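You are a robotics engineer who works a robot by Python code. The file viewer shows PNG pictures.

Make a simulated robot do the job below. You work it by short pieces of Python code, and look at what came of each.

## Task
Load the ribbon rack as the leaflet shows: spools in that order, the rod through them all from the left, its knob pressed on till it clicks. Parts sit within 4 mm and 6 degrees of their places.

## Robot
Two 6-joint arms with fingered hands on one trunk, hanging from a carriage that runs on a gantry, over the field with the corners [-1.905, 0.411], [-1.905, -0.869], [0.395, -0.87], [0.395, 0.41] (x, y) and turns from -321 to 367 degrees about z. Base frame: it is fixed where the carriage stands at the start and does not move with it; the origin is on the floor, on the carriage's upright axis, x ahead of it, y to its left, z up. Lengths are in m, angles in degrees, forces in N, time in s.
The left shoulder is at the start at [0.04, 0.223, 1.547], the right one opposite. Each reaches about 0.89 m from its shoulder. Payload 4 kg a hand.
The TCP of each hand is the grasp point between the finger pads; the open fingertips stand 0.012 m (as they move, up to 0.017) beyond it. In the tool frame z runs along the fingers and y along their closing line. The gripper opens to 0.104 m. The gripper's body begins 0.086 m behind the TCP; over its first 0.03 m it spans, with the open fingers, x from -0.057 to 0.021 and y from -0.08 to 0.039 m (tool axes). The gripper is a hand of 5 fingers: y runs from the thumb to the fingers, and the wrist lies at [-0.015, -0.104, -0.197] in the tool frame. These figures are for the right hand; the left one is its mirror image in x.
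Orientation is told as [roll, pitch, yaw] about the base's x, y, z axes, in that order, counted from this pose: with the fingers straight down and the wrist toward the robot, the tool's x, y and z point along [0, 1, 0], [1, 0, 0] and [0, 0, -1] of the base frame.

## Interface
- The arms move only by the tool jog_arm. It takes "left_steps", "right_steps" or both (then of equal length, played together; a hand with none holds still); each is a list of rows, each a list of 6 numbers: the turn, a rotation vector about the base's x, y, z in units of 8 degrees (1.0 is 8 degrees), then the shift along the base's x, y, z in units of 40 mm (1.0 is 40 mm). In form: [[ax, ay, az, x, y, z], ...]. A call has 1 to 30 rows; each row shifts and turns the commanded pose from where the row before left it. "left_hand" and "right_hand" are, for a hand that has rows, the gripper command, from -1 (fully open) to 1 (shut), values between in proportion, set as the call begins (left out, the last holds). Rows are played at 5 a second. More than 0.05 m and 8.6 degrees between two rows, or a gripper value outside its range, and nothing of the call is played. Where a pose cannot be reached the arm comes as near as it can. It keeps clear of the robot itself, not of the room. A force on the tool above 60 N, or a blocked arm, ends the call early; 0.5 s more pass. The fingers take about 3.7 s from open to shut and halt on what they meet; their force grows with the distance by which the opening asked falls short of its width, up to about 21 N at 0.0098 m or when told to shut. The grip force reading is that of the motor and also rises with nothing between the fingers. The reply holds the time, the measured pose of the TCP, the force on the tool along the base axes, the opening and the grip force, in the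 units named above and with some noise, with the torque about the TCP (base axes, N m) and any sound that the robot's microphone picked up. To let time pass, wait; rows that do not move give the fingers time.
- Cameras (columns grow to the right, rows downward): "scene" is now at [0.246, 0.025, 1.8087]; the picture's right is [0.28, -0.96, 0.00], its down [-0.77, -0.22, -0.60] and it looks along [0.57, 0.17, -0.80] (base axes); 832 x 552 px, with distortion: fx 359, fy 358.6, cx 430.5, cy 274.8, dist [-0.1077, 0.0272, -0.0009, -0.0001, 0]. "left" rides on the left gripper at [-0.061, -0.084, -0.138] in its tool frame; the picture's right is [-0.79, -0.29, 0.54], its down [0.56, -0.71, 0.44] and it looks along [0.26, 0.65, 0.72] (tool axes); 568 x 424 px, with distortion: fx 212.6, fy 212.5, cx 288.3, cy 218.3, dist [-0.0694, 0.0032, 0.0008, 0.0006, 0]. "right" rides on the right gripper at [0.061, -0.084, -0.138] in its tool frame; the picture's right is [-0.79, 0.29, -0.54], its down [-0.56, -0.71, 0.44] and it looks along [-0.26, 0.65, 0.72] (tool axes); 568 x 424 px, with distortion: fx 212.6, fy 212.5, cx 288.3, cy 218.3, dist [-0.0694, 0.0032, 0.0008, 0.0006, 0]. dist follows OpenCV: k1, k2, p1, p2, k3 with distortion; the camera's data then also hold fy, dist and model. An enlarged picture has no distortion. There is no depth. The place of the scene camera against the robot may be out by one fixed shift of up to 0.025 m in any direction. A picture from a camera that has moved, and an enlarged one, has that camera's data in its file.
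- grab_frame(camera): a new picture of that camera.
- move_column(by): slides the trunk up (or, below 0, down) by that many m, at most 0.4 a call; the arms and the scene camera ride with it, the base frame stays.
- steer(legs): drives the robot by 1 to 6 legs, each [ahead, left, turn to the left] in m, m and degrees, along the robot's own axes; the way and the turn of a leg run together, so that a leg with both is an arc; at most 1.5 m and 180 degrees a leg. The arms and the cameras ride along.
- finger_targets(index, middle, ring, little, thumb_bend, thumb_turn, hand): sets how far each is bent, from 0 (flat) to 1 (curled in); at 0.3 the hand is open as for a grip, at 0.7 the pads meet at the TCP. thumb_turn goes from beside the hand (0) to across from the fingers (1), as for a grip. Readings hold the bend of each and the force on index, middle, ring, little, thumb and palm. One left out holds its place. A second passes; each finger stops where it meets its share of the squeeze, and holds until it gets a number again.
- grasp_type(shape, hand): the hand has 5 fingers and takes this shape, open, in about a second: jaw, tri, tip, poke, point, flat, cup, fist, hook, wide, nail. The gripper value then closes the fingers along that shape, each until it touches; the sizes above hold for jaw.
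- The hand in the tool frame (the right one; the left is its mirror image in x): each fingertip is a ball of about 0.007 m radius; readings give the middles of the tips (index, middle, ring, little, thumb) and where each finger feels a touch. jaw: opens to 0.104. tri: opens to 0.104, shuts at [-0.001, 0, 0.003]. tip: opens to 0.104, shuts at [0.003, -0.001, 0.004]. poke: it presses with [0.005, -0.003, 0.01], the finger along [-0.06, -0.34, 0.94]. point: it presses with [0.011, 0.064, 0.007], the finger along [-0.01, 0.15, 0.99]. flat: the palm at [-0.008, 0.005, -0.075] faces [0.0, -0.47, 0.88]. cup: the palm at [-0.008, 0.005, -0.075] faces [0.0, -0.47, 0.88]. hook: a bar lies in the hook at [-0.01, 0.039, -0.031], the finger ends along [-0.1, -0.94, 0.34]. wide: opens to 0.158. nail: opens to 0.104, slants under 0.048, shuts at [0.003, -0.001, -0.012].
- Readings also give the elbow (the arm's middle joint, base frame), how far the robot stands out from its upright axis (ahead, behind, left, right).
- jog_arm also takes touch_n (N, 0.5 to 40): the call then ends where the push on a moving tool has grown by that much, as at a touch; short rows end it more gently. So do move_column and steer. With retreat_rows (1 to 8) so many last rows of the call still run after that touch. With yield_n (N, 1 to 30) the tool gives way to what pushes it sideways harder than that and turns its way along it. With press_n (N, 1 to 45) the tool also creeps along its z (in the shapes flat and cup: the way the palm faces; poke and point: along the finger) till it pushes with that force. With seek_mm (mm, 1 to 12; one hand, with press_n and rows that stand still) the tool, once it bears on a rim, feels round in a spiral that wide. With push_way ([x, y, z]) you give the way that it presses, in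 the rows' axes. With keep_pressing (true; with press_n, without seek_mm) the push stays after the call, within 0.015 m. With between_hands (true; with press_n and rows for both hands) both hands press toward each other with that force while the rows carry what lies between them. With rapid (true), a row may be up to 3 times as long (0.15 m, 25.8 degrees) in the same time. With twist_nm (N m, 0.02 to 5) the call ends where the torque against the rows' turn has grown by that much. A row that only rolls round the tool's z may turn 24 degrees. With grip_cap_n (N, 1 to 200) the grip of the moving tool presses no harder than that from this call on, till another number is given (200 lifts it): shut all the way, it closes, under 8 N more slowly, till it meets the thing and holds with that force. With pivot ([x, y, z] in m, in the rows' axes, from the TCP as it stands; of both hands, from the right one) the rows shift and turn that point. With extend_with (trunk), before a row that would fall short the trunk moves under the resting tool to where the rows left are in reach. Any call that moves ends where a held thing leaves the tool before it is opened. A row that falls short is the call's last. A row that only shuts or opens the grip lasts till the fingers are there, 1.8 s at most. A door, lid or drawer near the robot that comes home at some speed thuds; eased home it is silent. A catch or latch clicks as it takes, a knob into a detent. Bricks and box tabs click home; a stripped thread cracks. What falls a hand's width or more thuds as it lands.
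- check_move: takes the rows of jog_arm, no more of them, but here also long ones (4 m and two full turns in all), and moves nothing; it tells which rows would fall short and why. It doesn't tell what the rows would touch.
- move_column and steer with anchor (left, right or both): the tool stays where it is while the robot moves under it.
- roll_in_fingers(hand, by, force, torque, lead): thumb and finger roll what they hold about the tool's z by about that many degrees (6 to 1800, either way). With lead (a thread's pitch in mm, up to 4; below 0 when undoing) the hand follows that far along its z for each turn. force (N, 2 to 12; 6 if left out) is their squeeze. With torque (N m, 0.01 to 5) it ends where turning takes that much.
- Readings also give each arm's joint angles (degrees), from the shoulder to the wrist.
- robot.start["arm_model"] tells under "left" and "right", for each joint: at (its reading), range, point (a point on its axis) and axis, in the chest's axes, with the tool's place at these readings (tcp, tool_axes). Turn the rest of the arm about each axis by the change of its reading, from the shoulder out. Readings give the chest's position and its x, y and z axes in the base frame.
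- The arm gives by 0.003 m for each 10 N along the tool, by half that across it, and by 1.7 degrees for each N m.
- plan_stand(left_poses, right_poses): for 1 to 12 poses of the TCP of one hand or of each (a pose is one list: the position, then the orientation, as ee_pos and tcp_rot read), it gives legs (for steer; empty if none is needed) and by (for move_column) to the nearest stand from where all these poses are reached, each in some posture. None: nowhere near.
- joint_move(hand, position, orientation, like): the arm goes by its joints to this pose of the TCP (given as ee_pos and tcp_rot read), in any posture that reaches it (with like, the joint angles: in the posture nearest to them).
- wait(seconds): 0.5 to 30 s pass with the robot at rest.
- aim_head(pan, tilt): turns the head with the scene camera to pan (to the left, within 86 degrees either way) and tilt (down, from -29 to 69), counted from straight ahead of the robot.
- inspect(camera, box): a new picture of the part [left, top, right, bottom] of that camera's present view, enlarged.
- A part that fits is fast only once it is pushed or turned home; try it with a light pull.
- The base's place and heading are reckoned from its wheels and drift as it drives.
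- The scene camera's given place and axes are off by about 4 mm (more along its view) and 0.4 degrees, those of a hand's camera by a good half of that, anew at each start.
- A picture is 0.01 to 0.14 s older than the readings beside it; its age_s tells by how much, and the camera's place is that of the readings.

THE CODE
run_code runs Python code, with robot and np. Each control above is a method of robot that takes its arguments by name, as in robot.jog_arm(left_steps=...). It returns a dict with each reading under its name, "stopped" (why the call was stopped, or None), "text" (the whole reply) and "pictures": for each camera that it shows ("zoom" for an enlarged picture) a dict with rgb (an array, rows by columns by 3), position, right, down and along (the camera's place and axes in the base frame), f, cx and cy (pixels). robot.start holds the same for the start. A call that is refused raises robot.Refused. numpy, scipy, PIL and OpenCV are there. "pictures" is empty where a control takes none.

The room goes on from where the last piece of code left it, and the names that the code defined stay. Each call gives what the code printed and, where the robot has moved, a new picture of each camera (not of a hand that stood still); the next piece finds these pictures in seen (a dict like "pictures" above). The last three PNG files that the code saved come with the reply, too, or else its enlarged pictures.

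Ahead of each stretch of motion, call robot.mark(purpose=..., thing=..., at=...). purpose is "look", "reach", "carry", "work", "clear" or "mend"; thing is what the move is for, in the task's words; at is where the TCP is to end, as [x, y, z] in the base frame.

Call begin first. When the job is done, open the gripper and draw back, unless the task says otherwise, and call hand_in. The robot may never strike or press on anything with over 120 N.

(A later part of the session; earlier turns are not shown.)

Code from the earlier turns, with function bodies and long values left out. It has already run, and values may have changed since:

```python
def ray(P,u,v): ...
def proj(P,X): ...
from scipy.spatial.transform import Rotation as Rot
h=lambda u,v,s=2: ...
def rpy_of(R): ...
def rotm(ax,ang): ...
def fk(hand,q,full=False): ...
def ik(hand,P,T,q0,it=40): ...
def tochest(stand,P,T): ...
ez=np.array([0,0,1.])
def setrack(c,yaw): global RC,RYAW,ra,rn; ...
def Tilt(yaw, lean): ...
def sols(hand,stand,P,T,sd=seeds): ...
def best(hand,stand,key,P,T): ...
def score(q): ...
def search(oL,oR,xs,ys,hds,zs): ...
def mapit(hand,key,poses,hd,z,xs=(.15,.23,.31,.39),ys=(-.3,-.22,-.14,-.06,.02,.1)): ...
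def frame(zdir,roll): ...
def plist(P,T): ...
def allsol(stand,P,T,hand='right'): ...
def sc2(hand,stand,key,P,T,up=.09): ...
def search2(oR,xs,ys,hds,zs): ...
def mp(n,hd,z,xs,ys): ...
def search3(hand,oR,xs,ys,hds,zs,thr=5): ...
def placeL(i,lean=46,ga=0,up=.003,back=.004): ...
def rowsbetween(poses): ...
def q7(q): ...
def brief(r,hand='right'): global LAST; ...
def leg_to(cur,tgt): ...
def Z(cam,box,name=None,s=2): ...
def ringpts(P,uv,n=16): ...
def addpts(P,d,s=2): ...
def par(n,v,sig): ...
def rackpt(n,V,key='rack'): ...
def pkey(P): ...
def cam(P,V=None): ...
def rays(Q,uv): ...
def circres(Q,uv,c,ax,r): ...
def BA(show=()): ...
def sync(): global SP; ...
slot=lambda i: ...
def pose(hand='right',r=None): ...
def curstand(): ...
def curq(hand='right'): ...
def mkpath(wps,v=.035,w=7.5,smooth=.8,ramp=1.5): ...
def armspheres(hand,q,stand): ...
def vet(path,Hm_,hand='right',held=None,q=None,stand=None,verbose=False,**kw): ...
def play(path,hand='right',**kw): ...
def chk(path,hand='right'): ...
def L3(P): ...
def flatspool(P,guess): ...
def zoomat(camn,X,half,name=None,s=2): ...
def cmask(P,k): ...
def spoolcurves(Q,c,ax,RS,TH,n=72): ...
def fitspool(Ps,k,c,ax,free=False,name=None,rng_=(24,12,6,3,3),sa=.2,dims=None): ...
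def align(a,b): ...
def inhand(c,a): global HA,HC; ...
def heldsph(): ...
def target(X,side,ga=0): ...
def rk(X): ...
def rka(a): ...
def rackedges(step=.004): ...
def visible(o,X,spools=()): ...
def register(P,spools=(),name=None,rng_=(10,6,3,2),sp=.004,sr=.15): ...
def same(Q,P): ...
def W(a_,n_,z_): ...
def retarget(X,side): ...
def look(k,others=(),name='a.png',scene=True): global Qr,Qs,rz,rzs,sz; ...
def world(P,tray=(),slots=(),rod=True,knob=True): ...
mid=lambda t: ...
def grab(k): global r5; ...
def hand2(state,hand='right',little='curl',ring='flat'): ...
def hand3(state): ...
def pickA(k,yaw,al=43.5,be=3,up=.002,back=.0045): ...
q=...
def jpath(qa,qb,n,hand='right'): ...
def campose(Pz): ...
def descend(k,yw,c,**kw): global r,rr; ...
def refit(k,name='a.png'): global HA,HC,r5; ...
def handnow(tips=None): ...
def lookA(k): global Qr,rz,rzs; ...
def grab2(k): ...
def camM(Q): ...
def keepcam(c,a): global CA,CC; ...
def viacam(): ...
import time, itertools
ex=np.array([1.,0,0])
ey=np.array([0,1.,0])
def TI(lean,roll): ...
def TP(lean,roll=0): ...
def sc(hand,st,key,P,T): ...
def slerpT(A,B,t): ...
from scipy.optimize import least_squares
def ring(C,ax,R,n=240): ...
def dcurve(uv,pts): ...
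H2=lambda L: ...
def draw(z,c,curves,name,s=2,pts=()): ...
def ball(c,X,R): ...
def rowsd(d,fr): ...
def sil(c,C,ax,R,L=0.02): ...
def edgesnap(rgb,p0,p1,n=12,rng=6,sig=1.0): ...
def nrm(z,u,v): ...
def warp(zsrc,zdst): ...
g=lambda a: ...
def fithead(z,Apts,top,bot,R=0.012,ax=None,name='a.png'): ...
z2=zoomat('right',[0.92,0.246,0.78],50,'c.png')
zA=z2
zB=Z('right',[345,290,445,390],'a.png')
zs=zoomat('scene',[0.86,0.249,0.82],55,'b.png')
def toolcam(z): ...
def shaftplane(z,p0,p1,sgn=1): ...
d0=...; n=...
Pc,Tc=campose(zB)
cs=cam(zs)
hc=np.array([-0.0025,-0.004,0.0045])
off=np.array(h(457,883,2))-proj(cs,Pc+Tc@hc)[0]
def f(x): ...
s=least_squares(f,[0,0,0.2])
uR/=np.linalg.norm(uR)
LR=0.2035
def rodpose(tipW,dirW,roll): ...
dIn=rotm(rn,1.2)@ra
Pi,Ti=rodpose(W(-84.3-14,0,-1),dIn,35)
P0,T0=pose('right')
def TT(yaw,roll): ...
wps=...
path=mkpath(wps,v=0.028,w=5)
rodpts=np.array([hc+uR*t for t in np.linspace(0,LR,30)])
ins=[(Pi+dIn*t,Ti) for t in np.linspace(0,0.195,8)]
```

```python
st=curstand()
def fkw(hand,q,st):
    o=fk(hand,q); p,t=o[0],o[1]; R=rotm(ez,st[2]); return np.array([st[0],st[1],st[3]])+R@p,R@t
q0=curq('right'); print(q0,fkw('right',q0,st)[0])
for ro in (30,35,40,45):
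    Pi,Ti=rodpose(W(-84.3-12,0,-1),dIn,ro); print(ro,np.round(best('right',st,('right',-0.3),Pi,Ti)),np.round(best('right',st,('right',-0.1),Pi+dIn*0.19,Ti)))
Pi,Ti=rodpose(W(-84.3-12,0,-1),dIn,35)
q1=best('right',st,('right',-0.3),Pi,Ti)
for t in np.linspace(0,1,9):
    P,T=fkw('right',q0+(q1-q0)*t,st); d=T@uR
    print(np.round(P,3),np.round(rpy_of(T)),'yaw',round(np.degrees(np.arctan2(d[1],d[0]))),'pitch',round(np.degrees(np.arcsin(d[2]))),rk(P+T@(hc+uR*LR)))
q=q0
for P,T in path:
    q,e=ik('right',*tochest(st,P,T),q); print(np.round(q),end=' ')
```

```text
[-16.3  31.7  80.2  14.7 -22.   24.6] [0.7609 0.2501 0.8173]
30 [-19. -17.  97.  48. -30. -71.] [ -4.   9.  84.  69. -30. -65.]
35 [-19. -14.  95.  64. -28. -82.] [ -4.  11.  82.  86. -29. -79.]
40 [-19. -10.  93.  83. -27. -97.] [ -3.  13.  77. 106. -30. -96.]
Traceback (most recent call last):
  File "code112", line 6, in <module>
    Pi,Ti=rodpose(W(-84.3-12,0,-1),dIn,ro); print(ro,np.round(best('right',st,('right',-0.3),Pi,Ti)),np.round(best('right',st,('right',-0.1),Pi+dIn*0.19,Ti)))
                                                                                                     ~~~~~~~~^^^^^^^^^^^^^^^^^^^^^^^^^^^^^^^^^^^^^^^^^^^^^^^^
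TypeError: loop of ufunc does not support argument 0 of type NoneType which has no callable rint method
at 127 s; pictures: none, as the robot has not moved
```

```python
Pi,Ti=rodpose(W(-84.3-12,0,-1),dIn,35)
q1=ik('right',*tochest(st,Pi,Ti),[-19,-14,95,64,-28,-82])[0]
for t in np.linspace(0,1,11):
    P,T=fkw('right',q0+(q1-q0)*t,st); d=T@uR
    print(np.round(P,3),np.round(rpy_of(T)),'yaw',round(np.degrees(np.arctan2(d[1],d[0]))),'pitch',round(np.degrees(np.arcsin(d[2]))),rk(P+T@(hc+uR*LR)))
q=q0
for P,T in path:
    q,e=ik('right',*tochest(st,P,T),q); print(np.round(q),end=' ')
```

```text
[0.761 0.25  0.817] [-0. -8. 89.] yaw 2 pitch 1 [ 259.9 -388.8   -7.9]
[0.717 0.231 0.795] [ 1. -7. 94.] yaw 7 pitch -1 [ 226.1 -358.5  -36. ]
[0.67  0.214 0.777] [ 3. -7. 98.] yaw 12 pitch -3 [ 190.3 -324.3  -59.7]
[0.622 0.197 0.765] [  5.  -7. 103.] yaw 17 pitch -4 [ 152.9 -286.6  -78. ]
[0.573 0.183 0.758] [  6.  -9. 108.] yaw 22 pitch -6 [ 114.4 -246.1  -90.1]
[0.523 0.171 0.757] [  8. -12. 112.] yaw 27 pitch -7 [  75.4 -203.6  -95. ]
[0.473 0.161 0.761] [  8. -15. 116.] yaw 32 pitch -7 [  36.8 -160.1  -92.2]
[0.424 0.154 0.771] [  8. -20. 120.] yaw 36 pitch -7 [  -0.5 -116.7  -81.3]
[0.377 0.15  0.786] [  8. -24. 123.] yaw 39 pitch -6 [-35.7 -74.7 -62.2]
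[0.332 0.148 0.806] [  6. -29. 126.] yaw 42 pitch -4 [-67.9 -35.3 -35.2]
[0.291 0.149 0.832] [  4. -35. 129.] yaw 44 pitch -1 [-96.3   0.   -1. ]
[-16.  32.  80.  15. -22.  24.] [-17.  31.  81.  12. -21.  27.] [-21.  29.  84.   2. -18.  34.] [-24.  27.  86. -11. -14.  45.] [-27.  26.  84. -37.  -9.  70.] [-29.  30.  83. -87.  -7. 124.] [-30.  29.  84. -98.  -8. 132.] [ -30.   26.   86. -105.   -8.  136.] [ -30.   24.   87. -113.   -8.  141.] [ -30.   22.   88. -121.   -7.  146.] [ -30.   19.   89. -131.   -7.  152.] [ -29.   16.   91. -140.   -7.  158.] [ -29.   14.   92. -151.   -6.  166.] [ -29.   11.   94. -164.   -4.  172.] [ -28.    9.  101. -164.    3.  172.] [ -27.    6.  100. -164.    4.  172.] [ -26.   -1.   93. -139.   -1.  142.] [ -24.   -5.   89. -145.   -1.  142.] [ -23.   -5.   86. -142.   -1.  142.] [ -22.   -3.   84. -139.    0.  141.] [-18. -13.  73. -69.  25.  47.] [-17. -13.  72. -71.  26.  49.]
at 127 s; pictures: none, as the robot has not moved
```

```python
def rodT(yaw,pitch,roll):
    d=rotm(ez,yaw)@rotm(ey,-pitch)@ex; T=rotm(ez,yaw)@rotm(ex,roll)@Tilt(90,0); return align(T@uR,d)@T
def bez(C,t):
    from math import comb
    n=len(C)-1; return sum(comb(n,k)*t**k*(1-t)**(n-k)*C[k] for k in range(n+1))
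d0=T0@uR
s0=np.r_[P0,np.degrees(np.arctan2(d0[1],d0[0])),np.degrees(np.arcsin(d0[2])),8.0]; s1=np.r_[Pi,RYAW,-1.2,35]
scl=np.array([.05,.05,.02,8,1,8])
ts=np.r_[np.linspace(0,0.7,8),np.linspace(0.75,1,9)]
def mk(x):
    C=[s0]+[s0+(s1-s0)*(k+1)/4+x.reshape(3,6)[k]*scl for k in range(3)]+[s1]; return C
def cost(x,show=False):
    C=mk(x); q=q0; res=[x*0.5]; Q=[]
    for t in ts:
        s=bez(C,t); P,T=s[:3],rodT(*s[3:]); q,e=ik('right',*tochest(st,P,T),q,12); Q.append(q)
        wd=world(P+rodpts[::-4]@T.T,rod=False); cl=(min(np.min(v) for v in wd.values()))*1000
        res.append([max(0,q[4]+18)*0.5,max(0,-15-q[1]),max(0,0.815-P[2])*300,max(0,min(35,12+(1-t)*120)-cl)*0.5])
        if show: print(round(t,2),np.round(s,3),np.round(q),round(cl),rk(P+T@(hc+uR*LR)))
    res.append((np.diff(Q,axis=0)/np.sqrt(np.diff(ts))[:,None]).ravel()*0.02)
    return np.concatenate(res)
x0=np.zeros((3,6)); x0[:,5]=[-1,-1.5,-1]
t0=time.time(); so=least_squares(cost,x0.ravel(),diff_step=None,x_scale=1.0,max_nfev=12,jac=lambda x:np.array([(cost(x+e*0.02)-cost(x))/0.02 for e in np.eye(18)]).T); print(time.time()-t0,so.cost); cost(so.x,True);
```

```text
7.959553956985474 5.72706996357067
0.0 [0.762 0.251 0.818 2.131 0.454 8.   ] [-16.  32.  80.  15. -22.  24.] 48 [ 261.4 -388.4   -7.7]
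0.1 [ 0.715  0.245  0.817  8.895  0.266 11.057] [-18.  28.  84.  17. -20.  15.] 44 [ 238.6 -341.3   -9. ]
0.2 [ 0.666  0.234  0.817 14.688  0.081 13.926] [-19.  24.  88.  20. -19.   6.] 36 [ 207.  -298.3   -9.9]
0.3 [ 0.615  0.217  0.818 19.656 -0.102 16.62 ] [-21.  19.  93.  24. -18.  -5.] 36 [ 166.5 -259.6  -10.4]
0.4 [ 0.562  0.194  0.818 23.942 -0.284 19.172] [-23.  13.  97.  27. -18. -16.] 36 [ 118.4 -225.   -10.5]
0.5 [ 0.508  0.168  0.819 27.692 -0.462 21.626] [-25.   6. 101.  33. -19. -29.] 36 [  65.2 -193.3  -10.3]
0.6 [ 0.453  0.142  0.82  31.054 -0.636 24.04 ] [-27.  -1. 103.  39. -21. -44.] 51 [  10.8 -162.9   -9.8]
0.7 [ 0.401  0.12   0.822 34.176 -0.801 26.49 ] [-28.  -8. 104.  46. -22. -58.] 52 [ -39.7 -131.4   -8.7]
0.75 [ 0.377  0.113  0.823 35.694 -0.88  27.754] [-28. -11. 104.  50. -23. -65.] 53 [ -61.5 -114.3   -7.9]
0.78 [ 0.362  0.11   0.824 36.639 -0.927 28.566] [-28. -12. 103.  52. -24. -68.] 54 [ -73.4 -103.1   -7.4]
0.81 [ 0.349  0.109  0.825 37.587 -0.972 29.397] [-28. -13. 103.  54. -25. -72.] 54 [-83.7 -91.1  -6.7]
0.84 [ 0.336  0.109  0.826 38.543 -1.016 30.252] [-27. -14. 102.  56. -25. -75.] 43 [-92.1 -78.5  -6. ]
0.88 [ 0.324  0.112  0.827 39.512 -1.057 31.133] [-26. -15. 101.  58. -26. -77.] 32 [-98.4 -65.   -5.2]
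0.91 [ 0.314  0.117  0.828 40.497 -1.097 32.045] [-25. -15. 100.  59. -26. -79.] 23 [-102.3  -50.5   -4.3]
0.94 [ 0.305  0.124  0.829 41.504 -1.134 32.991] [-24. -15.  99.  61. -27. -81.] 19 [-103.4  -34.9   -3.3]
0.97 [ 0.297  0.135  0.83  42.537 -1.168 33.974] [-22. -15.  97.  62. -28. -82.] 17 [-101.5  -18.1   -2.2]
1.0 [ 0.291  0.149  0.831 43.601 -1.2   35.   ] [-19. -14.  95.  64. -28. -82.] 12 [-96.3   0.   -1. ]
at 127 s; pictures: none, as the robot has not moved
```

```python
C=mk(so.x)
wps=[(P0,T0)]+[(lambda s:(s[:3],rodT(*s[3:])))(bez(C,t)) for t in np.linspace(0,1,21)[1:-1]]+[(Pi,Ti)]
path=mkpath(wps,v=0.028,w=5,smooth=0.4,ramp=2.5)
print(len(path)); vet(path,handnow(),'right',rod=False)
for i,(P,T) in enumerate(path):
    wd=world(P+rodpts@T.T,rod=False); k=min(wd,key=lambda k:np.min(wd[k])); print(i,k,round((np.min(wd[k]))*1000),end=' | ')
ins=[(Pi+dIn*t,Ti) for t in np.linspace(0,0.195,5)]
txt=robot.check_move(right_steps=rowsbetween(path+ins[1:]))['text']; print(txt[:300])
if txt.startswith('every row'):
    robot.mark(purpose='carry',thing='rod',at=Pi.tolist())
    r=play(path,'right'); print(LAST['right_fingertips'])
    zB=Z('right',[345,290,445,390],'a.png')
    zs=zoomat('scene',W(-90,0,0),25,'b.png')
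```

```text
22
rows 21 hand [(24.4, 'rimN', 't2', 3), (25.1, 'rimN', 't2', 4), (35.1, 'upL', 'r2', 12)] arm (172.5, 'rimR', 'arm', 0)
 q end [-19. -14.  95.  64. -28. -82.] min margin 8 max q6 -18 max dq 7 ik err 0.1
0 trayfloor 48 | 1 trayfloor 48 | 2 trayfloor 48 | 3 rimN 40 | 4 rimN 36 | 5 rimN 36 | 6 rimN 36 | 7 rimN 36 | 8 rimN 36 | 9 rimN 36 | 10 rimN 36 | 11 rimN 36 | 12 rimN 50 | 13 table 51 | 14 table 52 | 15 table 52 | 16 table 53 | 17 table 54 | 18 upL 29 | 19 upL 18 | 20 upL 14 | 21 upL 12 | right hand would fall short: row 16, 17, 18 (row 16: the arm would meet the robot's body; short by 0.003 m and 0.0 degrees; another posture of the arm reaches the last pose; with extend_with the robot looks for a place from which the rows are in reach)
right fingertips at the last pose, as now bent
at 127 s; pictures: scene
```

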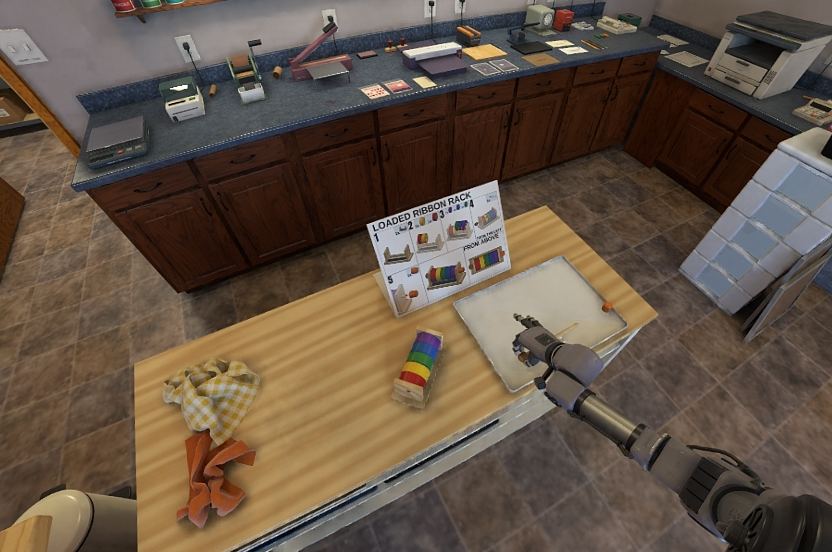

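```python
ROLL=40
Pi,Ti=rodpose(W(-84.3-12,0,-1),dIn,ROLL); s1=np.r_[Pi,RYAW,-1.2,ROLL]
def cost(x,show=False):
    C=mk(x); q=q0; res=[x*0.5]; Q=[]
    for t in ts:
        s=bez(C,t); P,T=s[:3],rodT(*s[3:]); q,e=ik('right',*tochest(st,P,T),q,12); Q.append(q)
        wd=world(P+rodpts[::-4]@T.T,rod=False); cl=(min(np.min(v) for v in wd.values()))*1000
        res.append([max(0,q[4]+18)*0.5,max(0,-10.5-(q[0]+19)*0.25-q[1]),max(0,0.818-P[2])*300,max(0,min(35,12+(1-t)*120)-cl)*0.5])
        if show: print(round(t,2),np.round(s,3),np.round(q),round(cl),rk(P+T@(hc+uR*LR)))
    res.append((np.diff(Q,axis=0)/np.sqrt(np.diff(ts))[:,None]).ravel()*0.02)
    return np.concatenate(res)
so=least_squares(cost,so.x,max_nfev=12,jac=lambda x:np.array([(cost(x+e*0.02)-cost(x))/0.02 for e in np.eye(18)]).T); cost(so.x,True)
C=mk(so.x)
wps=[(P0,T0)]+[(lambda s:(s[:3],rodT(*s[3:])))(bez(C,t)) for t in np.linspace(0,1,21)[1:-1]]+[(Pi,Ti)]
path=mkpath(wps,v=0.028,w=5,smooth=0.4,ramp=2.5)
print(len(path)); vet(path,handnow(),'right',rod=False)
cls=[min(np.min(v) for v in world(P+rodpts@T.T,rod=False).values()) for P,T in path]; print(np.round(np.array(cls)*1000))
ins=[(Pi+dIn*t,Ti) for t in np.linspace(0,0.195,5)]
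txt=robot.check_move(right_steps=rowsbetween(path+ins[1:]))['text']; print(txt[:300])
if txt.startswith('every row') and min(cls)>0.011:
    robot.mark(purpose='carry',thing='rod',at=Pi.tolist())
    r=play(path,'right'); print(LAST['right_fingertips'])
    zB=Z('right',[345,290,445,390],'a.png')
    zs=zoomat('scene',W(-90,0,0),25,'b.png')
```

```text
0.0 [0.762 0.251 0.818 2.131 0.454 8.   ] [-16.  32.  80.  15. -22.  24.] 48 [ 261.4 -388.4   -7.7]
0.1 [ 0.716  0.247  0.818  9.615  0.257 11.209] [-17.  29.  84.  19. -20.  13.] 45 [ 242.1 -338.8   -8.5]
0.2 [ 0.668  0.236  0.818 16.047  0.065 14.234] [-19.  25.  89.  25. -18.   2.] 37 [ 212.5 -293.8   -9.1]
0.3 [ 0.619  0.218  0.818 21.643 -0.126 17.222] [-21.  21.  93.  30. -18. -10.] 37 [ 172.9 -254.1   -9.8]
0.4 [ 0.567  0.194  0.818 26.565 -0.315 20.274] [-23.  16.  97.  37. -18. -24.] 36 [ 125.  -219.3  -10.5]
0.5 [ 0.514  0.165  0.819 30.914 -0.501 23.449] [-26.  10. 101.  45. -19. -39.] 35 [  71.2 -188.2  -11.1]
0.6 [ 0.461  0.136  0.819 34.736 -0.679 26.757] [-28.   4. 103.  56. -20. -56.] 50 [  15.7 -159.1  -11.3]
0.7 [ 0.41   0.112  0.82  38.017 -0.846 30.166] [-29.  -1. 104.  66. -22. -72.] 50 [ -36.4 -129.2  -10.8]
0.75 [ 0.386  0.104  0.821 39.434 -0.923 31.886] [-29.  -4. 103.  71. -23. -79.] 51 [ -59.  -113.   -10.2]
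0.78 [ 0.371  0.101  0.822 40.236 -0.968 32.959] [-29.  -5. 103.  73. -24. -83.] 51 [ -71.4 -102.2   -9.7]
0.81 [ 0.357  0.1    0.823 40.969 -1.011 34.024] [-29.  -6. 102.  76. -25. -87.] 52 [-82.2 -90.7  -9. ]
0.84 [ 0.344  0.101  0.824 41.627 -1.051 35.078] [-28.  -7. 101.  78. -26. -90.] 43 [-91.1 -78.4  -8.2]
0.88 [ 0.332  0.104  0.825 42.206 -1.088 36.117] [-27.  -8. 100.  79. -26. -92.] 32 [-97.7 -65.2  -7.2]
0.91 [ 0.32   0.11   0.826 42.7   -1.122 37.134] [-26.  -9.  98.  80. -27. -94.] 23 [-101.9  -50.9   -6. ]
0.94 [ 0.309  0.12   0.828 43.102 -1.152 38.124] [-24. -10.  97.  82. -27. -95.] 19 [-103.3  -35.3   -4.6]
0.97 [ 0.3    0.132  0.83  43.405 -1.178 39.082] [-22. -10.  95.  82. -27. -96.] 17 [-101.5  -18.4   -2.9]
1.0 [ 0.291  0.149  0.832 43.601 -1.2   40.   ] [-19. -10.  93.  83. -27. -97.] 12 [-96.3   0.   -1. ]
23
rows 22 hand [(24.6, 'rimN', 't2', 4), (25.7, 'rimN', 't2', 3), (36.0, 'trayfloor', 't2', 2)] arm (172.5, 'rimR', 'arm', 0)
 q end [-19. -10.  93.  83. -27. -97.] min margin 13 max q6 -18 max dq 8 ik err 0.1
[48. 48. 48. 41. 37. 37. 37. 36. 36. 36. 35. 35. 43. 50. 50. 50. 51. 51. 42. 22. 17. 13. 12.]
every row is in reach
right fingertips at the last pose, as now bent (base frame): [[0.42, 0.285, 0.832], [0.431, 0.297, 0.832], [0.422, 0.352, 0.907], [0.456, 0.348, 0.9], [0.441, 0.271, 0.81]]
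stopped: None t 131.5
   ee_pos [0.2891, 0.1487, 0.832]
   tcp_rot [4.4, -39.8, 128.3]
   force [0.7, 0.0, -0.3]
   moment [0.01, 0.01, -0.01]
   grip_width 0.0192
   bend [0.67, 0.66, 0.0, 0.0, 0.65, 1.0]
   finger forces [5.8, 6.2, 0.1, 0.1, 12.1, 0.0]
   joint angles [-19.1, -10.1, 0.0, 92.8, 83.1, -27.4, -96.9]
   base [0.344, -0.2546, 104.3] [0.346, -0.2556, 1.4205]
   > right_touch: [[0.0057, 0.0074, 0.0043], [-0.0103, 0.0076, 0.0042], -, -, [-0.0025, -0.017, 0.0042]]
   > right joints allow a turn about the tool's z of: [0.0, -90.0]
[[0.0054, 0.0116, 0.0039], [-0.0111, 0.0123, 0.0035], [-0.0346, 0.098, -0.0244], [-0.0591, 0.075, -0.0359], [-0.0021, -0.0222, 0.0054]]
at 131 s; pictures: scene, right, a.png, b.png
```

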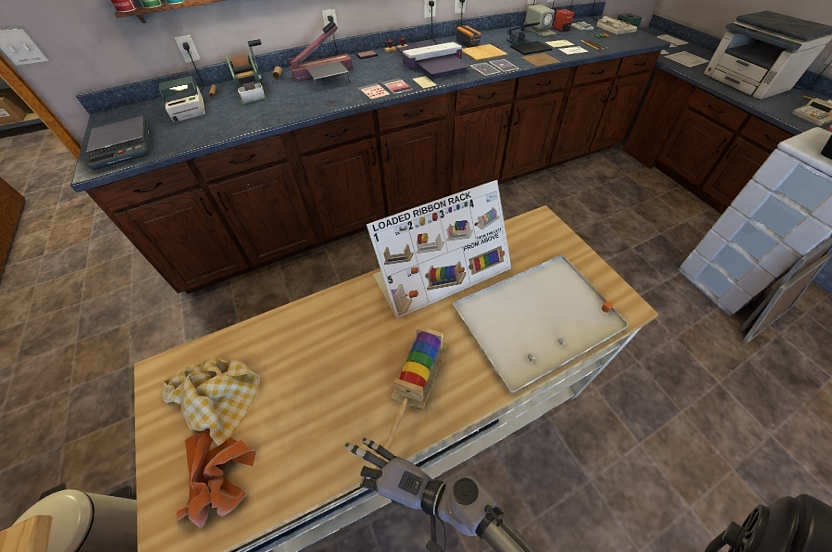

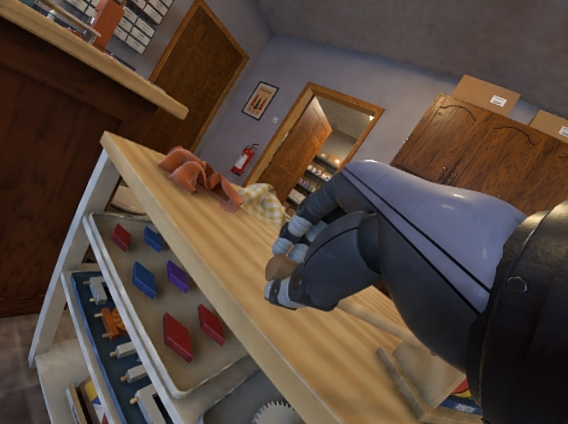

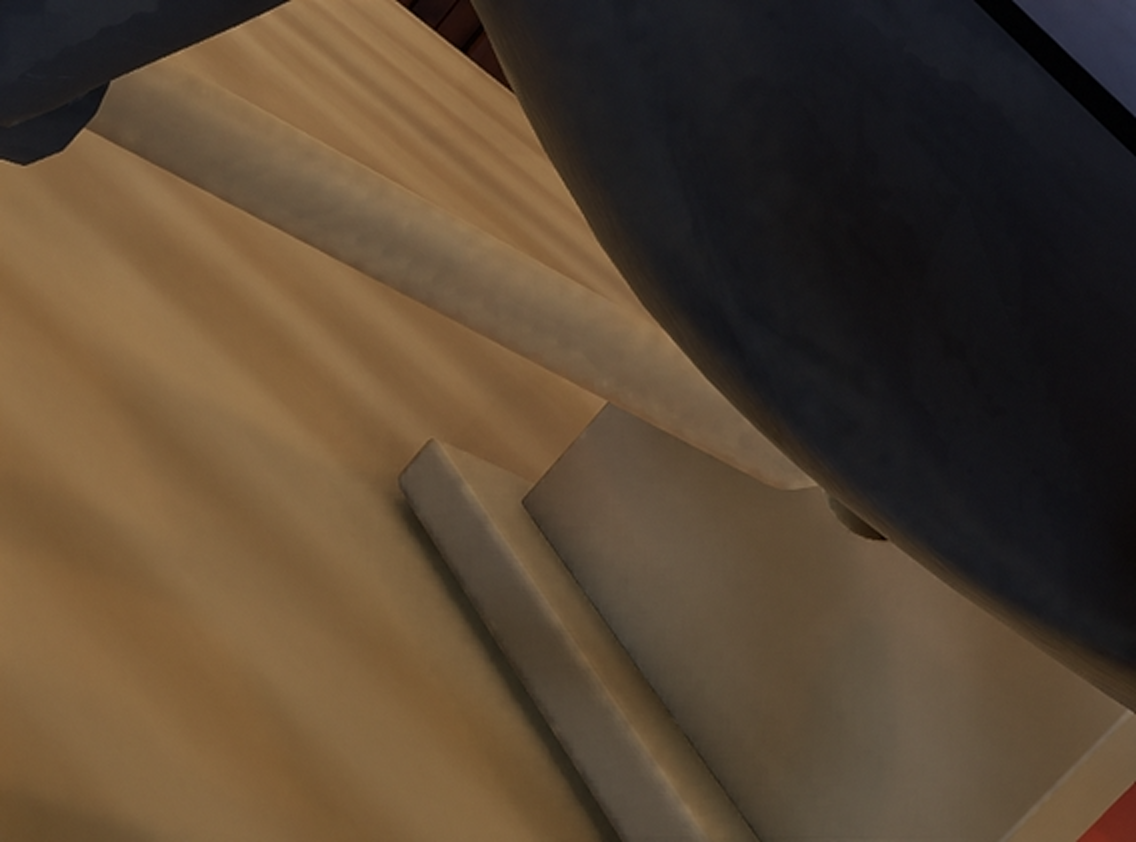

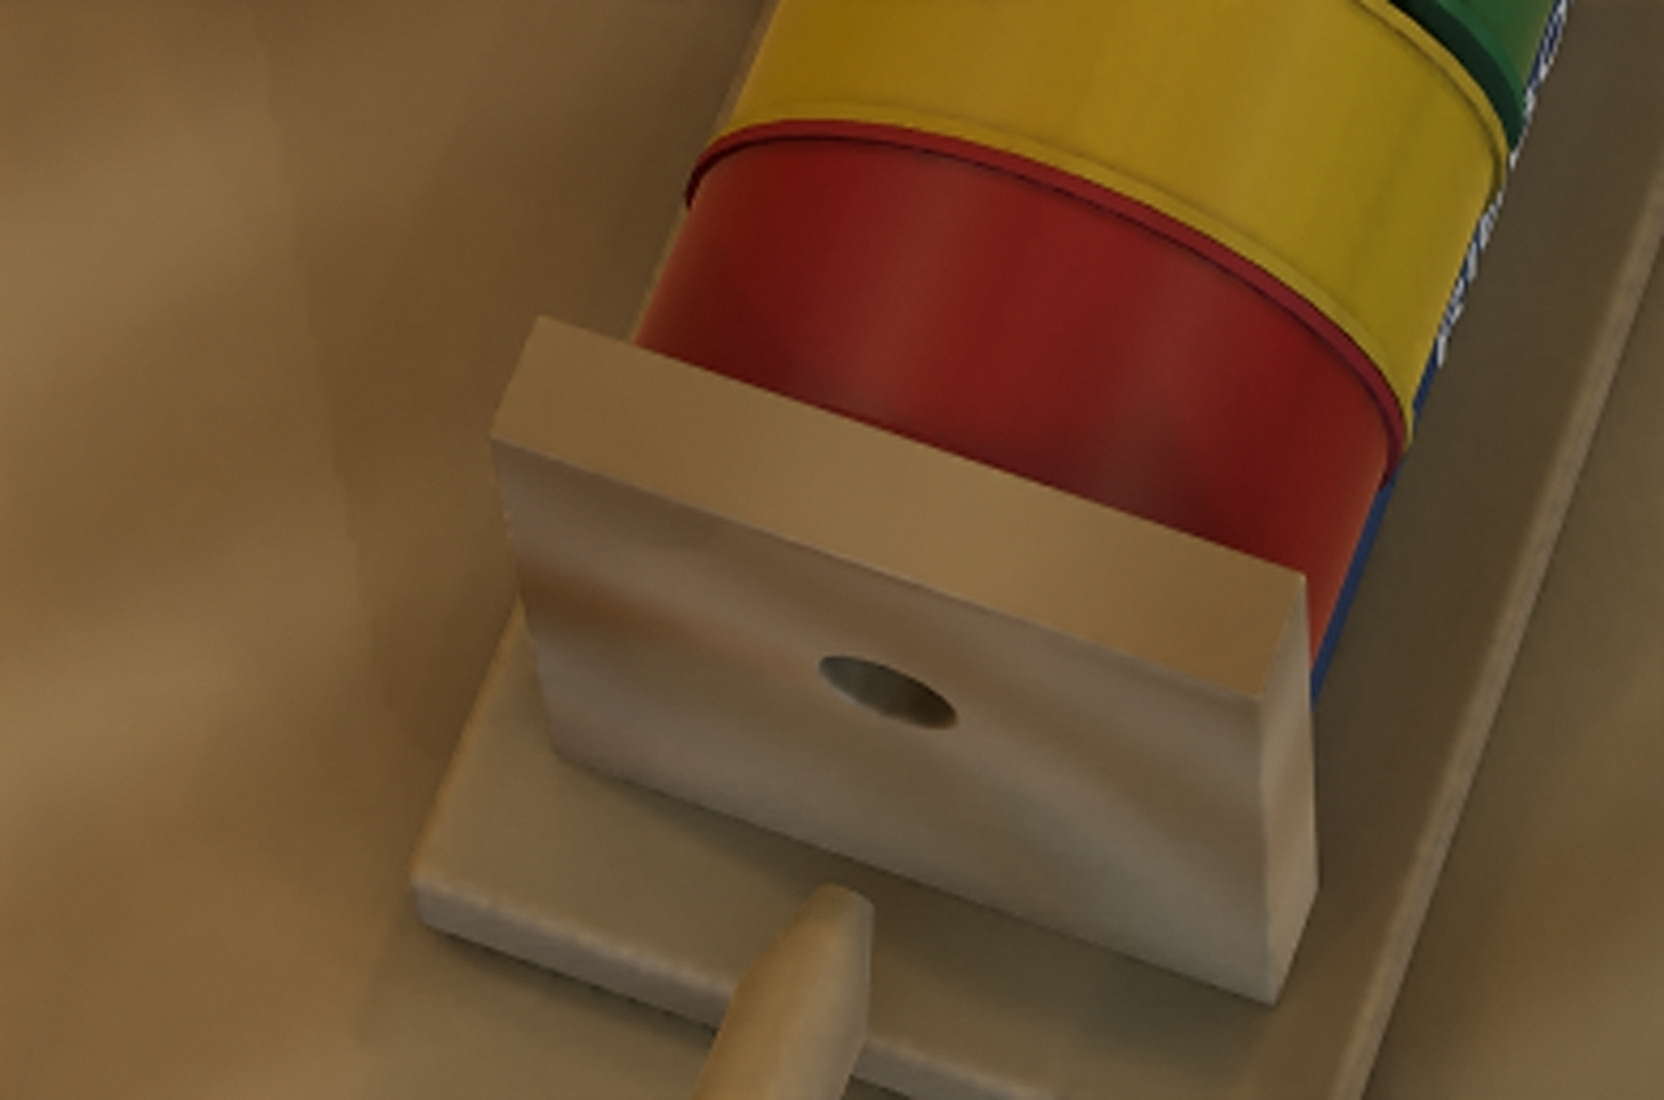

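```python
def adj(c,x):
    c=dict(c); R=Rot.from_rotvec(x[:3]).as_matrix()
    for k in ('right','down','along'): c[k]=R@np.array(c[k])
    c['position']=np.array(c['position'])+x[3:6]; return c
def reg(c,pts,curves=(),sr=0.004,sp=0.002,px=1.0):
    def f(x):
        cc=adj(c,x); r=[x[:3]/sr,x[3:]/sp]
        for X,uv in pts: r.append((proj(cc,X)[0]-np.array(h(*uv,2)))/px)
        for X,uvs in curves: r.append(dcurve(proj(cc,X),H2(uvs))/px)
        return np.concatenate(r)
    s=least_squares(f,np.zeros(6),x_scale=1e-3); print('reg',np.round(s.x*1000,1),np.round(s.fun[6:],1)); return s.x
cs=cam(zs)
xs=reg(cs,[(W(-84.3,35.8,29.2),(492,436)),(W(-84.3,-35.8,29.2),(1258,700)),(W(-72.7,35.8,29.2),(540,316)),(W(-72.7,-35.8,29.2),(1304,572)),(W(-84.3,-35.8,-48.2),(1274,1005)),(W(-84.3,35.8,-48.2),(556,752)),(W(-84.3,0,0),(888,692))])
ch=cam(zB)
xh=reg(ch,[(W(-84.3,35.8,-48.2),(522,502))],[(ring(W(-84.3,0,0),ra,0.0066),[(828,500),(845,523),(868,538),(885,540)]),(np.array([W(-84.3,-35.8,-48),W(-84.3,-35.8,29)]),[(1002,840),(1128,712)]),(np.array([W(-84.3,35.8,-48),W(-84.3,35.8,29)]),[(608,403)]),(np.array([W(-84.3,35.8,-48.2),W(-84.3,-35.8,-48.2)]),[(760,838)])])
draw(zB,adj(ch,xh),[ring(W(-84.3,0,0),ra,0.0066),np.array([W(-84.3,35.8,29),W(-84.3,35.8,-48.2),W(-84.3,-35.8,-48.2),W(-84.3,-35.8,29)])],'a.png')
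zs2=zoomat('scene',W(-100,0,0),85,'b.png')
zl=Z('left',[400,0,568,130],'c.png')
```

```text
reg [ 0.3 -0.2 -0.4  0.5 -1.3  1. ] [-0.9  0.2  0.7 -0.2  0.4 -0.2  0.4  1.4  0.1 -0.5 -0.4  0.7 -0.3 -1.4]
reg [-0.5  1.7  1.6 -1.7 -1.5  0.1] [-0.3  0.   0.6  0.   0.3  0.2  0.1  0.1  0.   0.8]
at 131 s; pictures: a.png, b.png, c.png
```

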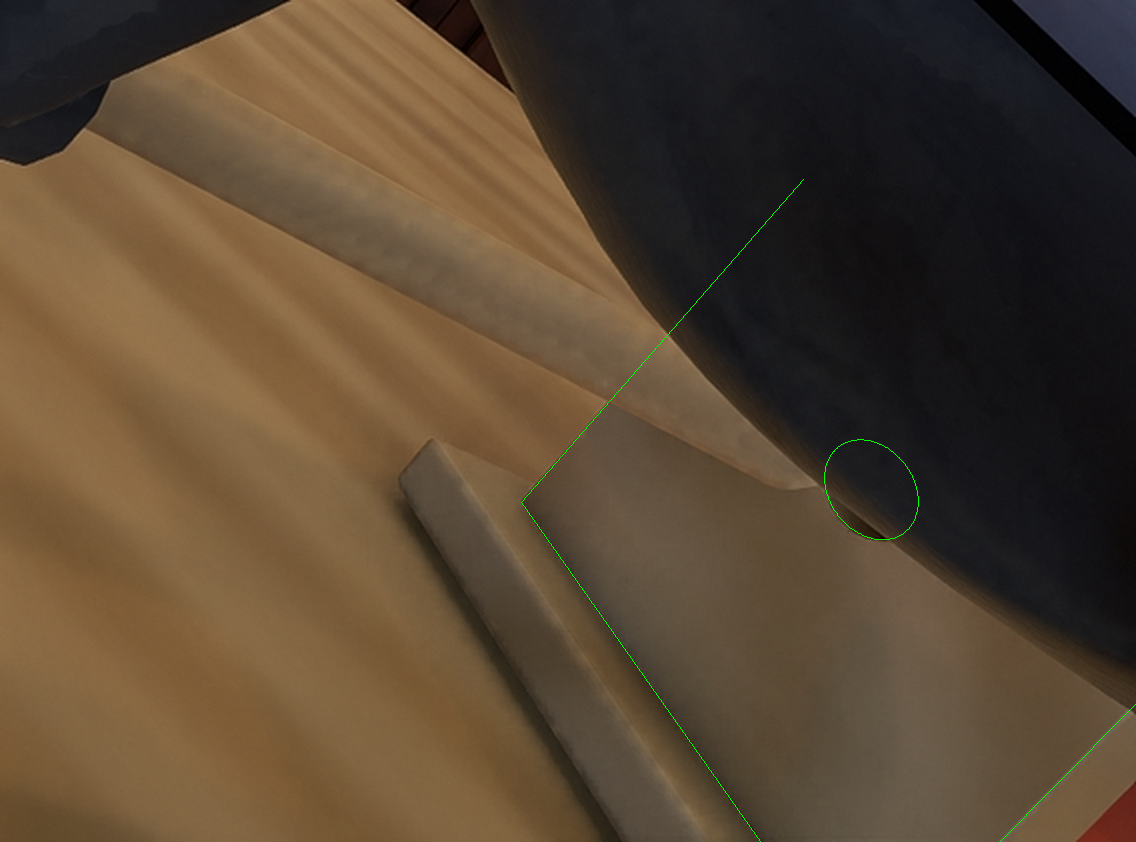

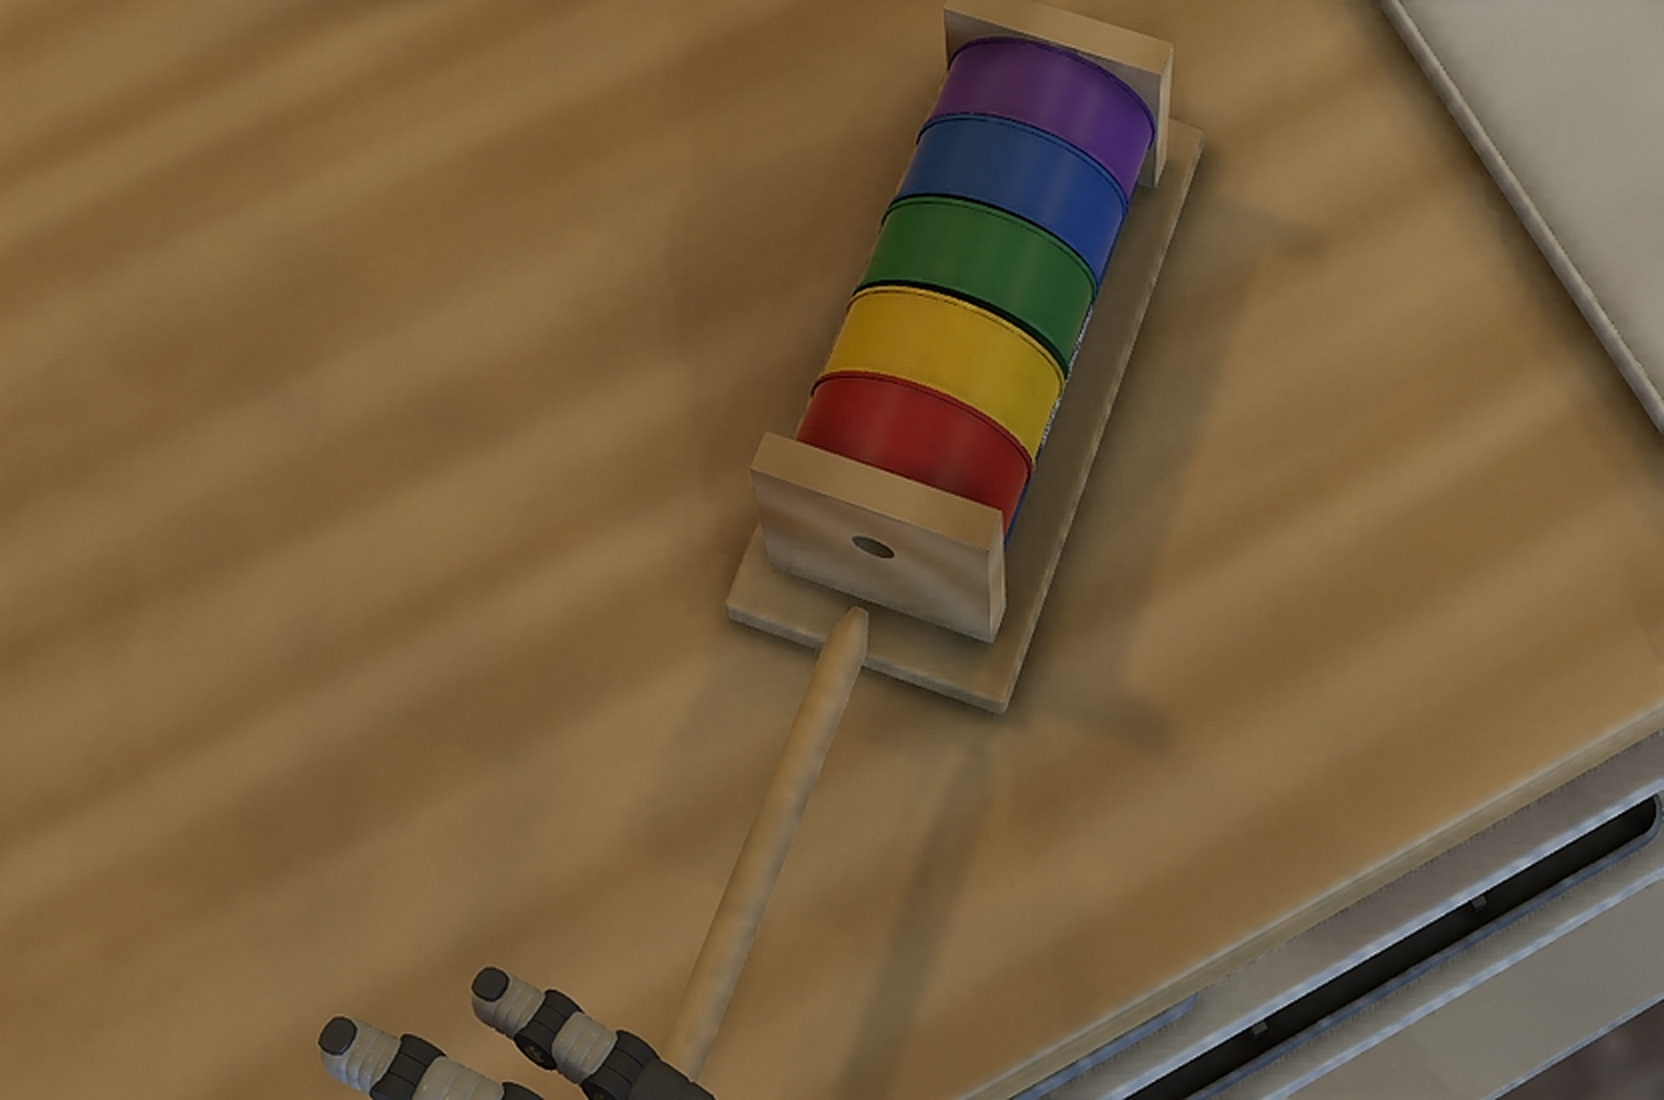

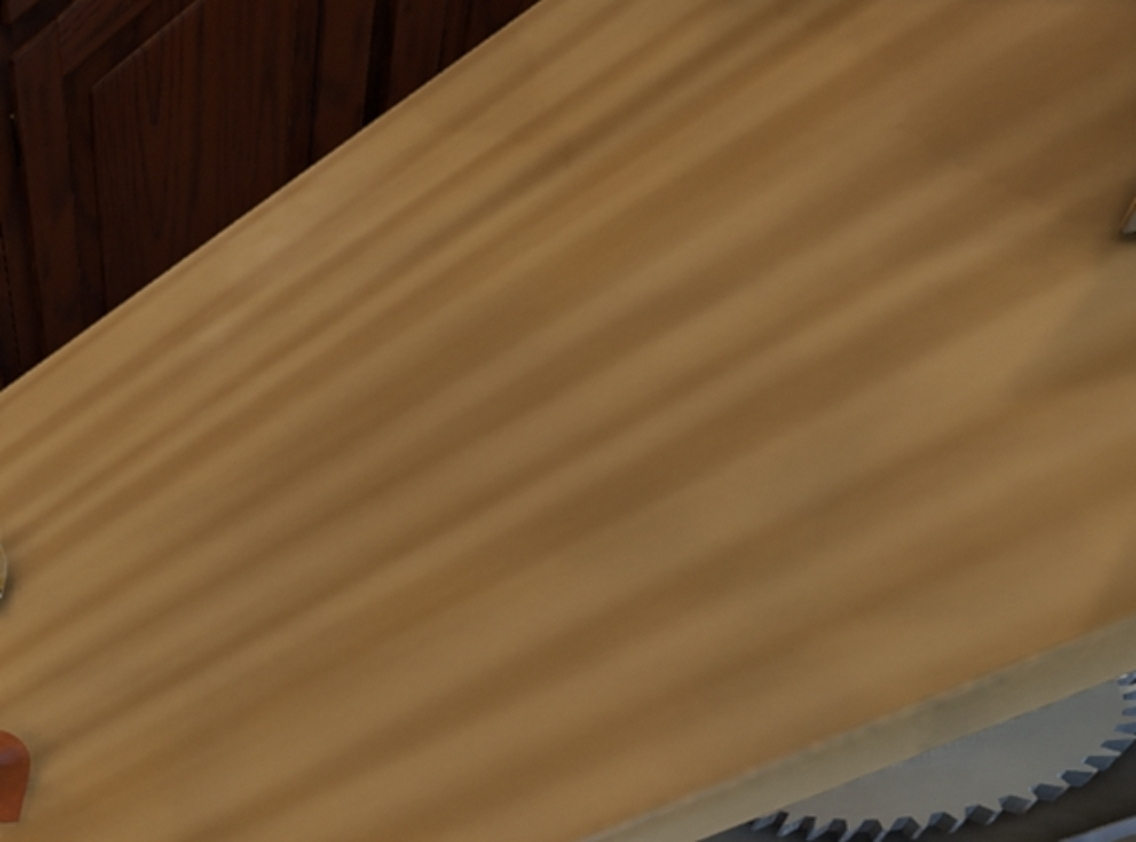

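```python
cs2=cam(zs2)
xs2=reg(cs2,[(W(-84.3,35.8,29.2),(751,468)),(W(-84.3,-35.8,29.2),(988,550)),(W(-72.7,35.8,29.2),(766,431)),(W(-72.7,-35.8,29.2),(1002,511)),(W(-84.3,-35.8,-48.2),(993,644)),(W(-84.3,0,0),(873,547)),(W(72.7,35.8,29.2),(945,8)),(W(72.7,-35.8,29.2),(1160,77)),(W(84.3,-35.8,29.2),(1172,45))])
CS,CH,CS1=adj(cs2,xs2),adj(ch,xh),adj(cs,xs)
Eh=edgesnap(zB['rgb'],h(105,137,2),h(760,479,2),n=20,rng=3)
El=edgesnap(zs2['rgb'],h(817,660,2),h(668,1050,2),n=20,rng=2.5); Er=edgesnap(zs2['rgb'],h(860,672,2),h(702,1065,2),n=20,rng=2.5)
def rdir(c,e):
    o=ray(c,*e); return o[1] if isinstance(o,tuple) else o
def ld(c,E,A,d):
    o=np.array(c['position']); out=[]
    for e in E:
        n=np.cross(rdir(c,e),d); n/=np.linalg.norm(n); out.append(abs((A-o)@n))
    return np.array(out)*1000
def f(x):
    A=W(x[4],x[0],x[1]); B=W(-300,x[2],x[3]); d=(A-B)/np.linalg.norm(A-B)
    return np.r_[ld(CH,Eh,A,d)-6,ld(CS,El,A,d)-x[5],ld(CS,Er,A,d)-x[5],(proj(CS1,A)[0]-np.array(h(846,901,2)))/5]
s=least_squares(f,[-1,-1,0,4,-100,6],loss='soft_l1',f_scale=0.2); print(np.round(s.x,2),np.round(s.fun,1))
Pc,Tc=campose(zB); print('head by hand cam',rk(Pc+Tc@hc+xh[3:]),'by reading',rk(pose('right')[0]+Tc@hc))
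```

```text
reg [-0.6 -1.1  0.4  0.2 -0.4  0.2] [-0.1  0.2  0.  -0.   0.2  0.1  0.   0.2 -0.4 -0.1  0.1 -0.2 -0.5  0.6  0.5 -0.6  0.2 -0.3]
[  -3.77    1.54   -1.91    3.6  -103.55    5.68] [ 0.   0.   0.  -0.  -0.   0.   0.   0.   0.  -0.  -0.  -0.  -0.  -0.  -0.   0.   0.  -0.  -0.  -0.   0.6 -0.8  0.7  0.7 -0.8 -1.  -1.1 -0.7 -1.   0.7  0.7
  0.7  0.7  0.6  0.5  0.4 -0.9 -0.8 -0.8 -1.3  0.  -0.   0.1  0.1  0.   0.1  0.   0.2 -0.1 -0.   0.  -0.   0.   0.1 -0.  -0.1 -0.1 -0.1 -0.4  0.1  0.1  0. ]
head by hand cam [-304.9   -0.7    4.6] by reading [-301.4    1.7    3.7]
at 131 s; pictures: none, as the robot has not moved
```

```python
def step(dhead,drot=(0,0,0),fr=(.3,.4,.3),**kw):
    # dhead: a,n,z in mm ; drot: degrees about ra, rn, ez
    d=(ra*dhead[0]+rn*dhead[1]+ez*dhead[2])/1000; w=ra*drot[0]+rn*drot[1]+ez*drot[2]
    rows=[list(w*f/8)+list(d*f/0.04) for f in fr]
    r=robot.jog_arm(right_steps=rows,**kw); brief(r,'right'); return r
robot.mark(purpose='work',thing='rod',at=W(-105,0,2).tolist())
r=step((15,1.3,-1.0),(0,0.5,0.7))
zB=Z('right',[345,290,445,390],'a.png')
zs=zoomat('scene',W(-90,0,0),25,'b.png')
```

```text
stopped: None t 132.3
   ee_pos [0.3013, 0.1575, 0.8297]
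   tcp_rot [4.4, -39.8, 128.8]
   force [-0.1, 0.3, 0.1]
   moment [-0.04, -0.02, 0.03]
   grip_width 0.0192
   bend [0.67, 0.66, 0.0, 0.0, 0.65, 1.0]
   finger forces [5.8, 6.2, 0.0, 0.0, 12.1, 0.1]
   joint angles [-17.8, -7.7, 0.0, 92.0, 84.3, -27.6, -95.7]
   base [0.344, -0.2546, 104.3] [0.3461, -0.2555, 1.4205]
   > right_touch: [[0.0059, 0.0066, 0.0039], [-0.0102, 0.0083, 0.0044], -, -, [-0.002, -0.0174, 0.0054]]
   > right joints allow a turn about the tool's z of: [10.0, -110.0]
at 132 s; pictures: scene, right, a.png, b.png
```

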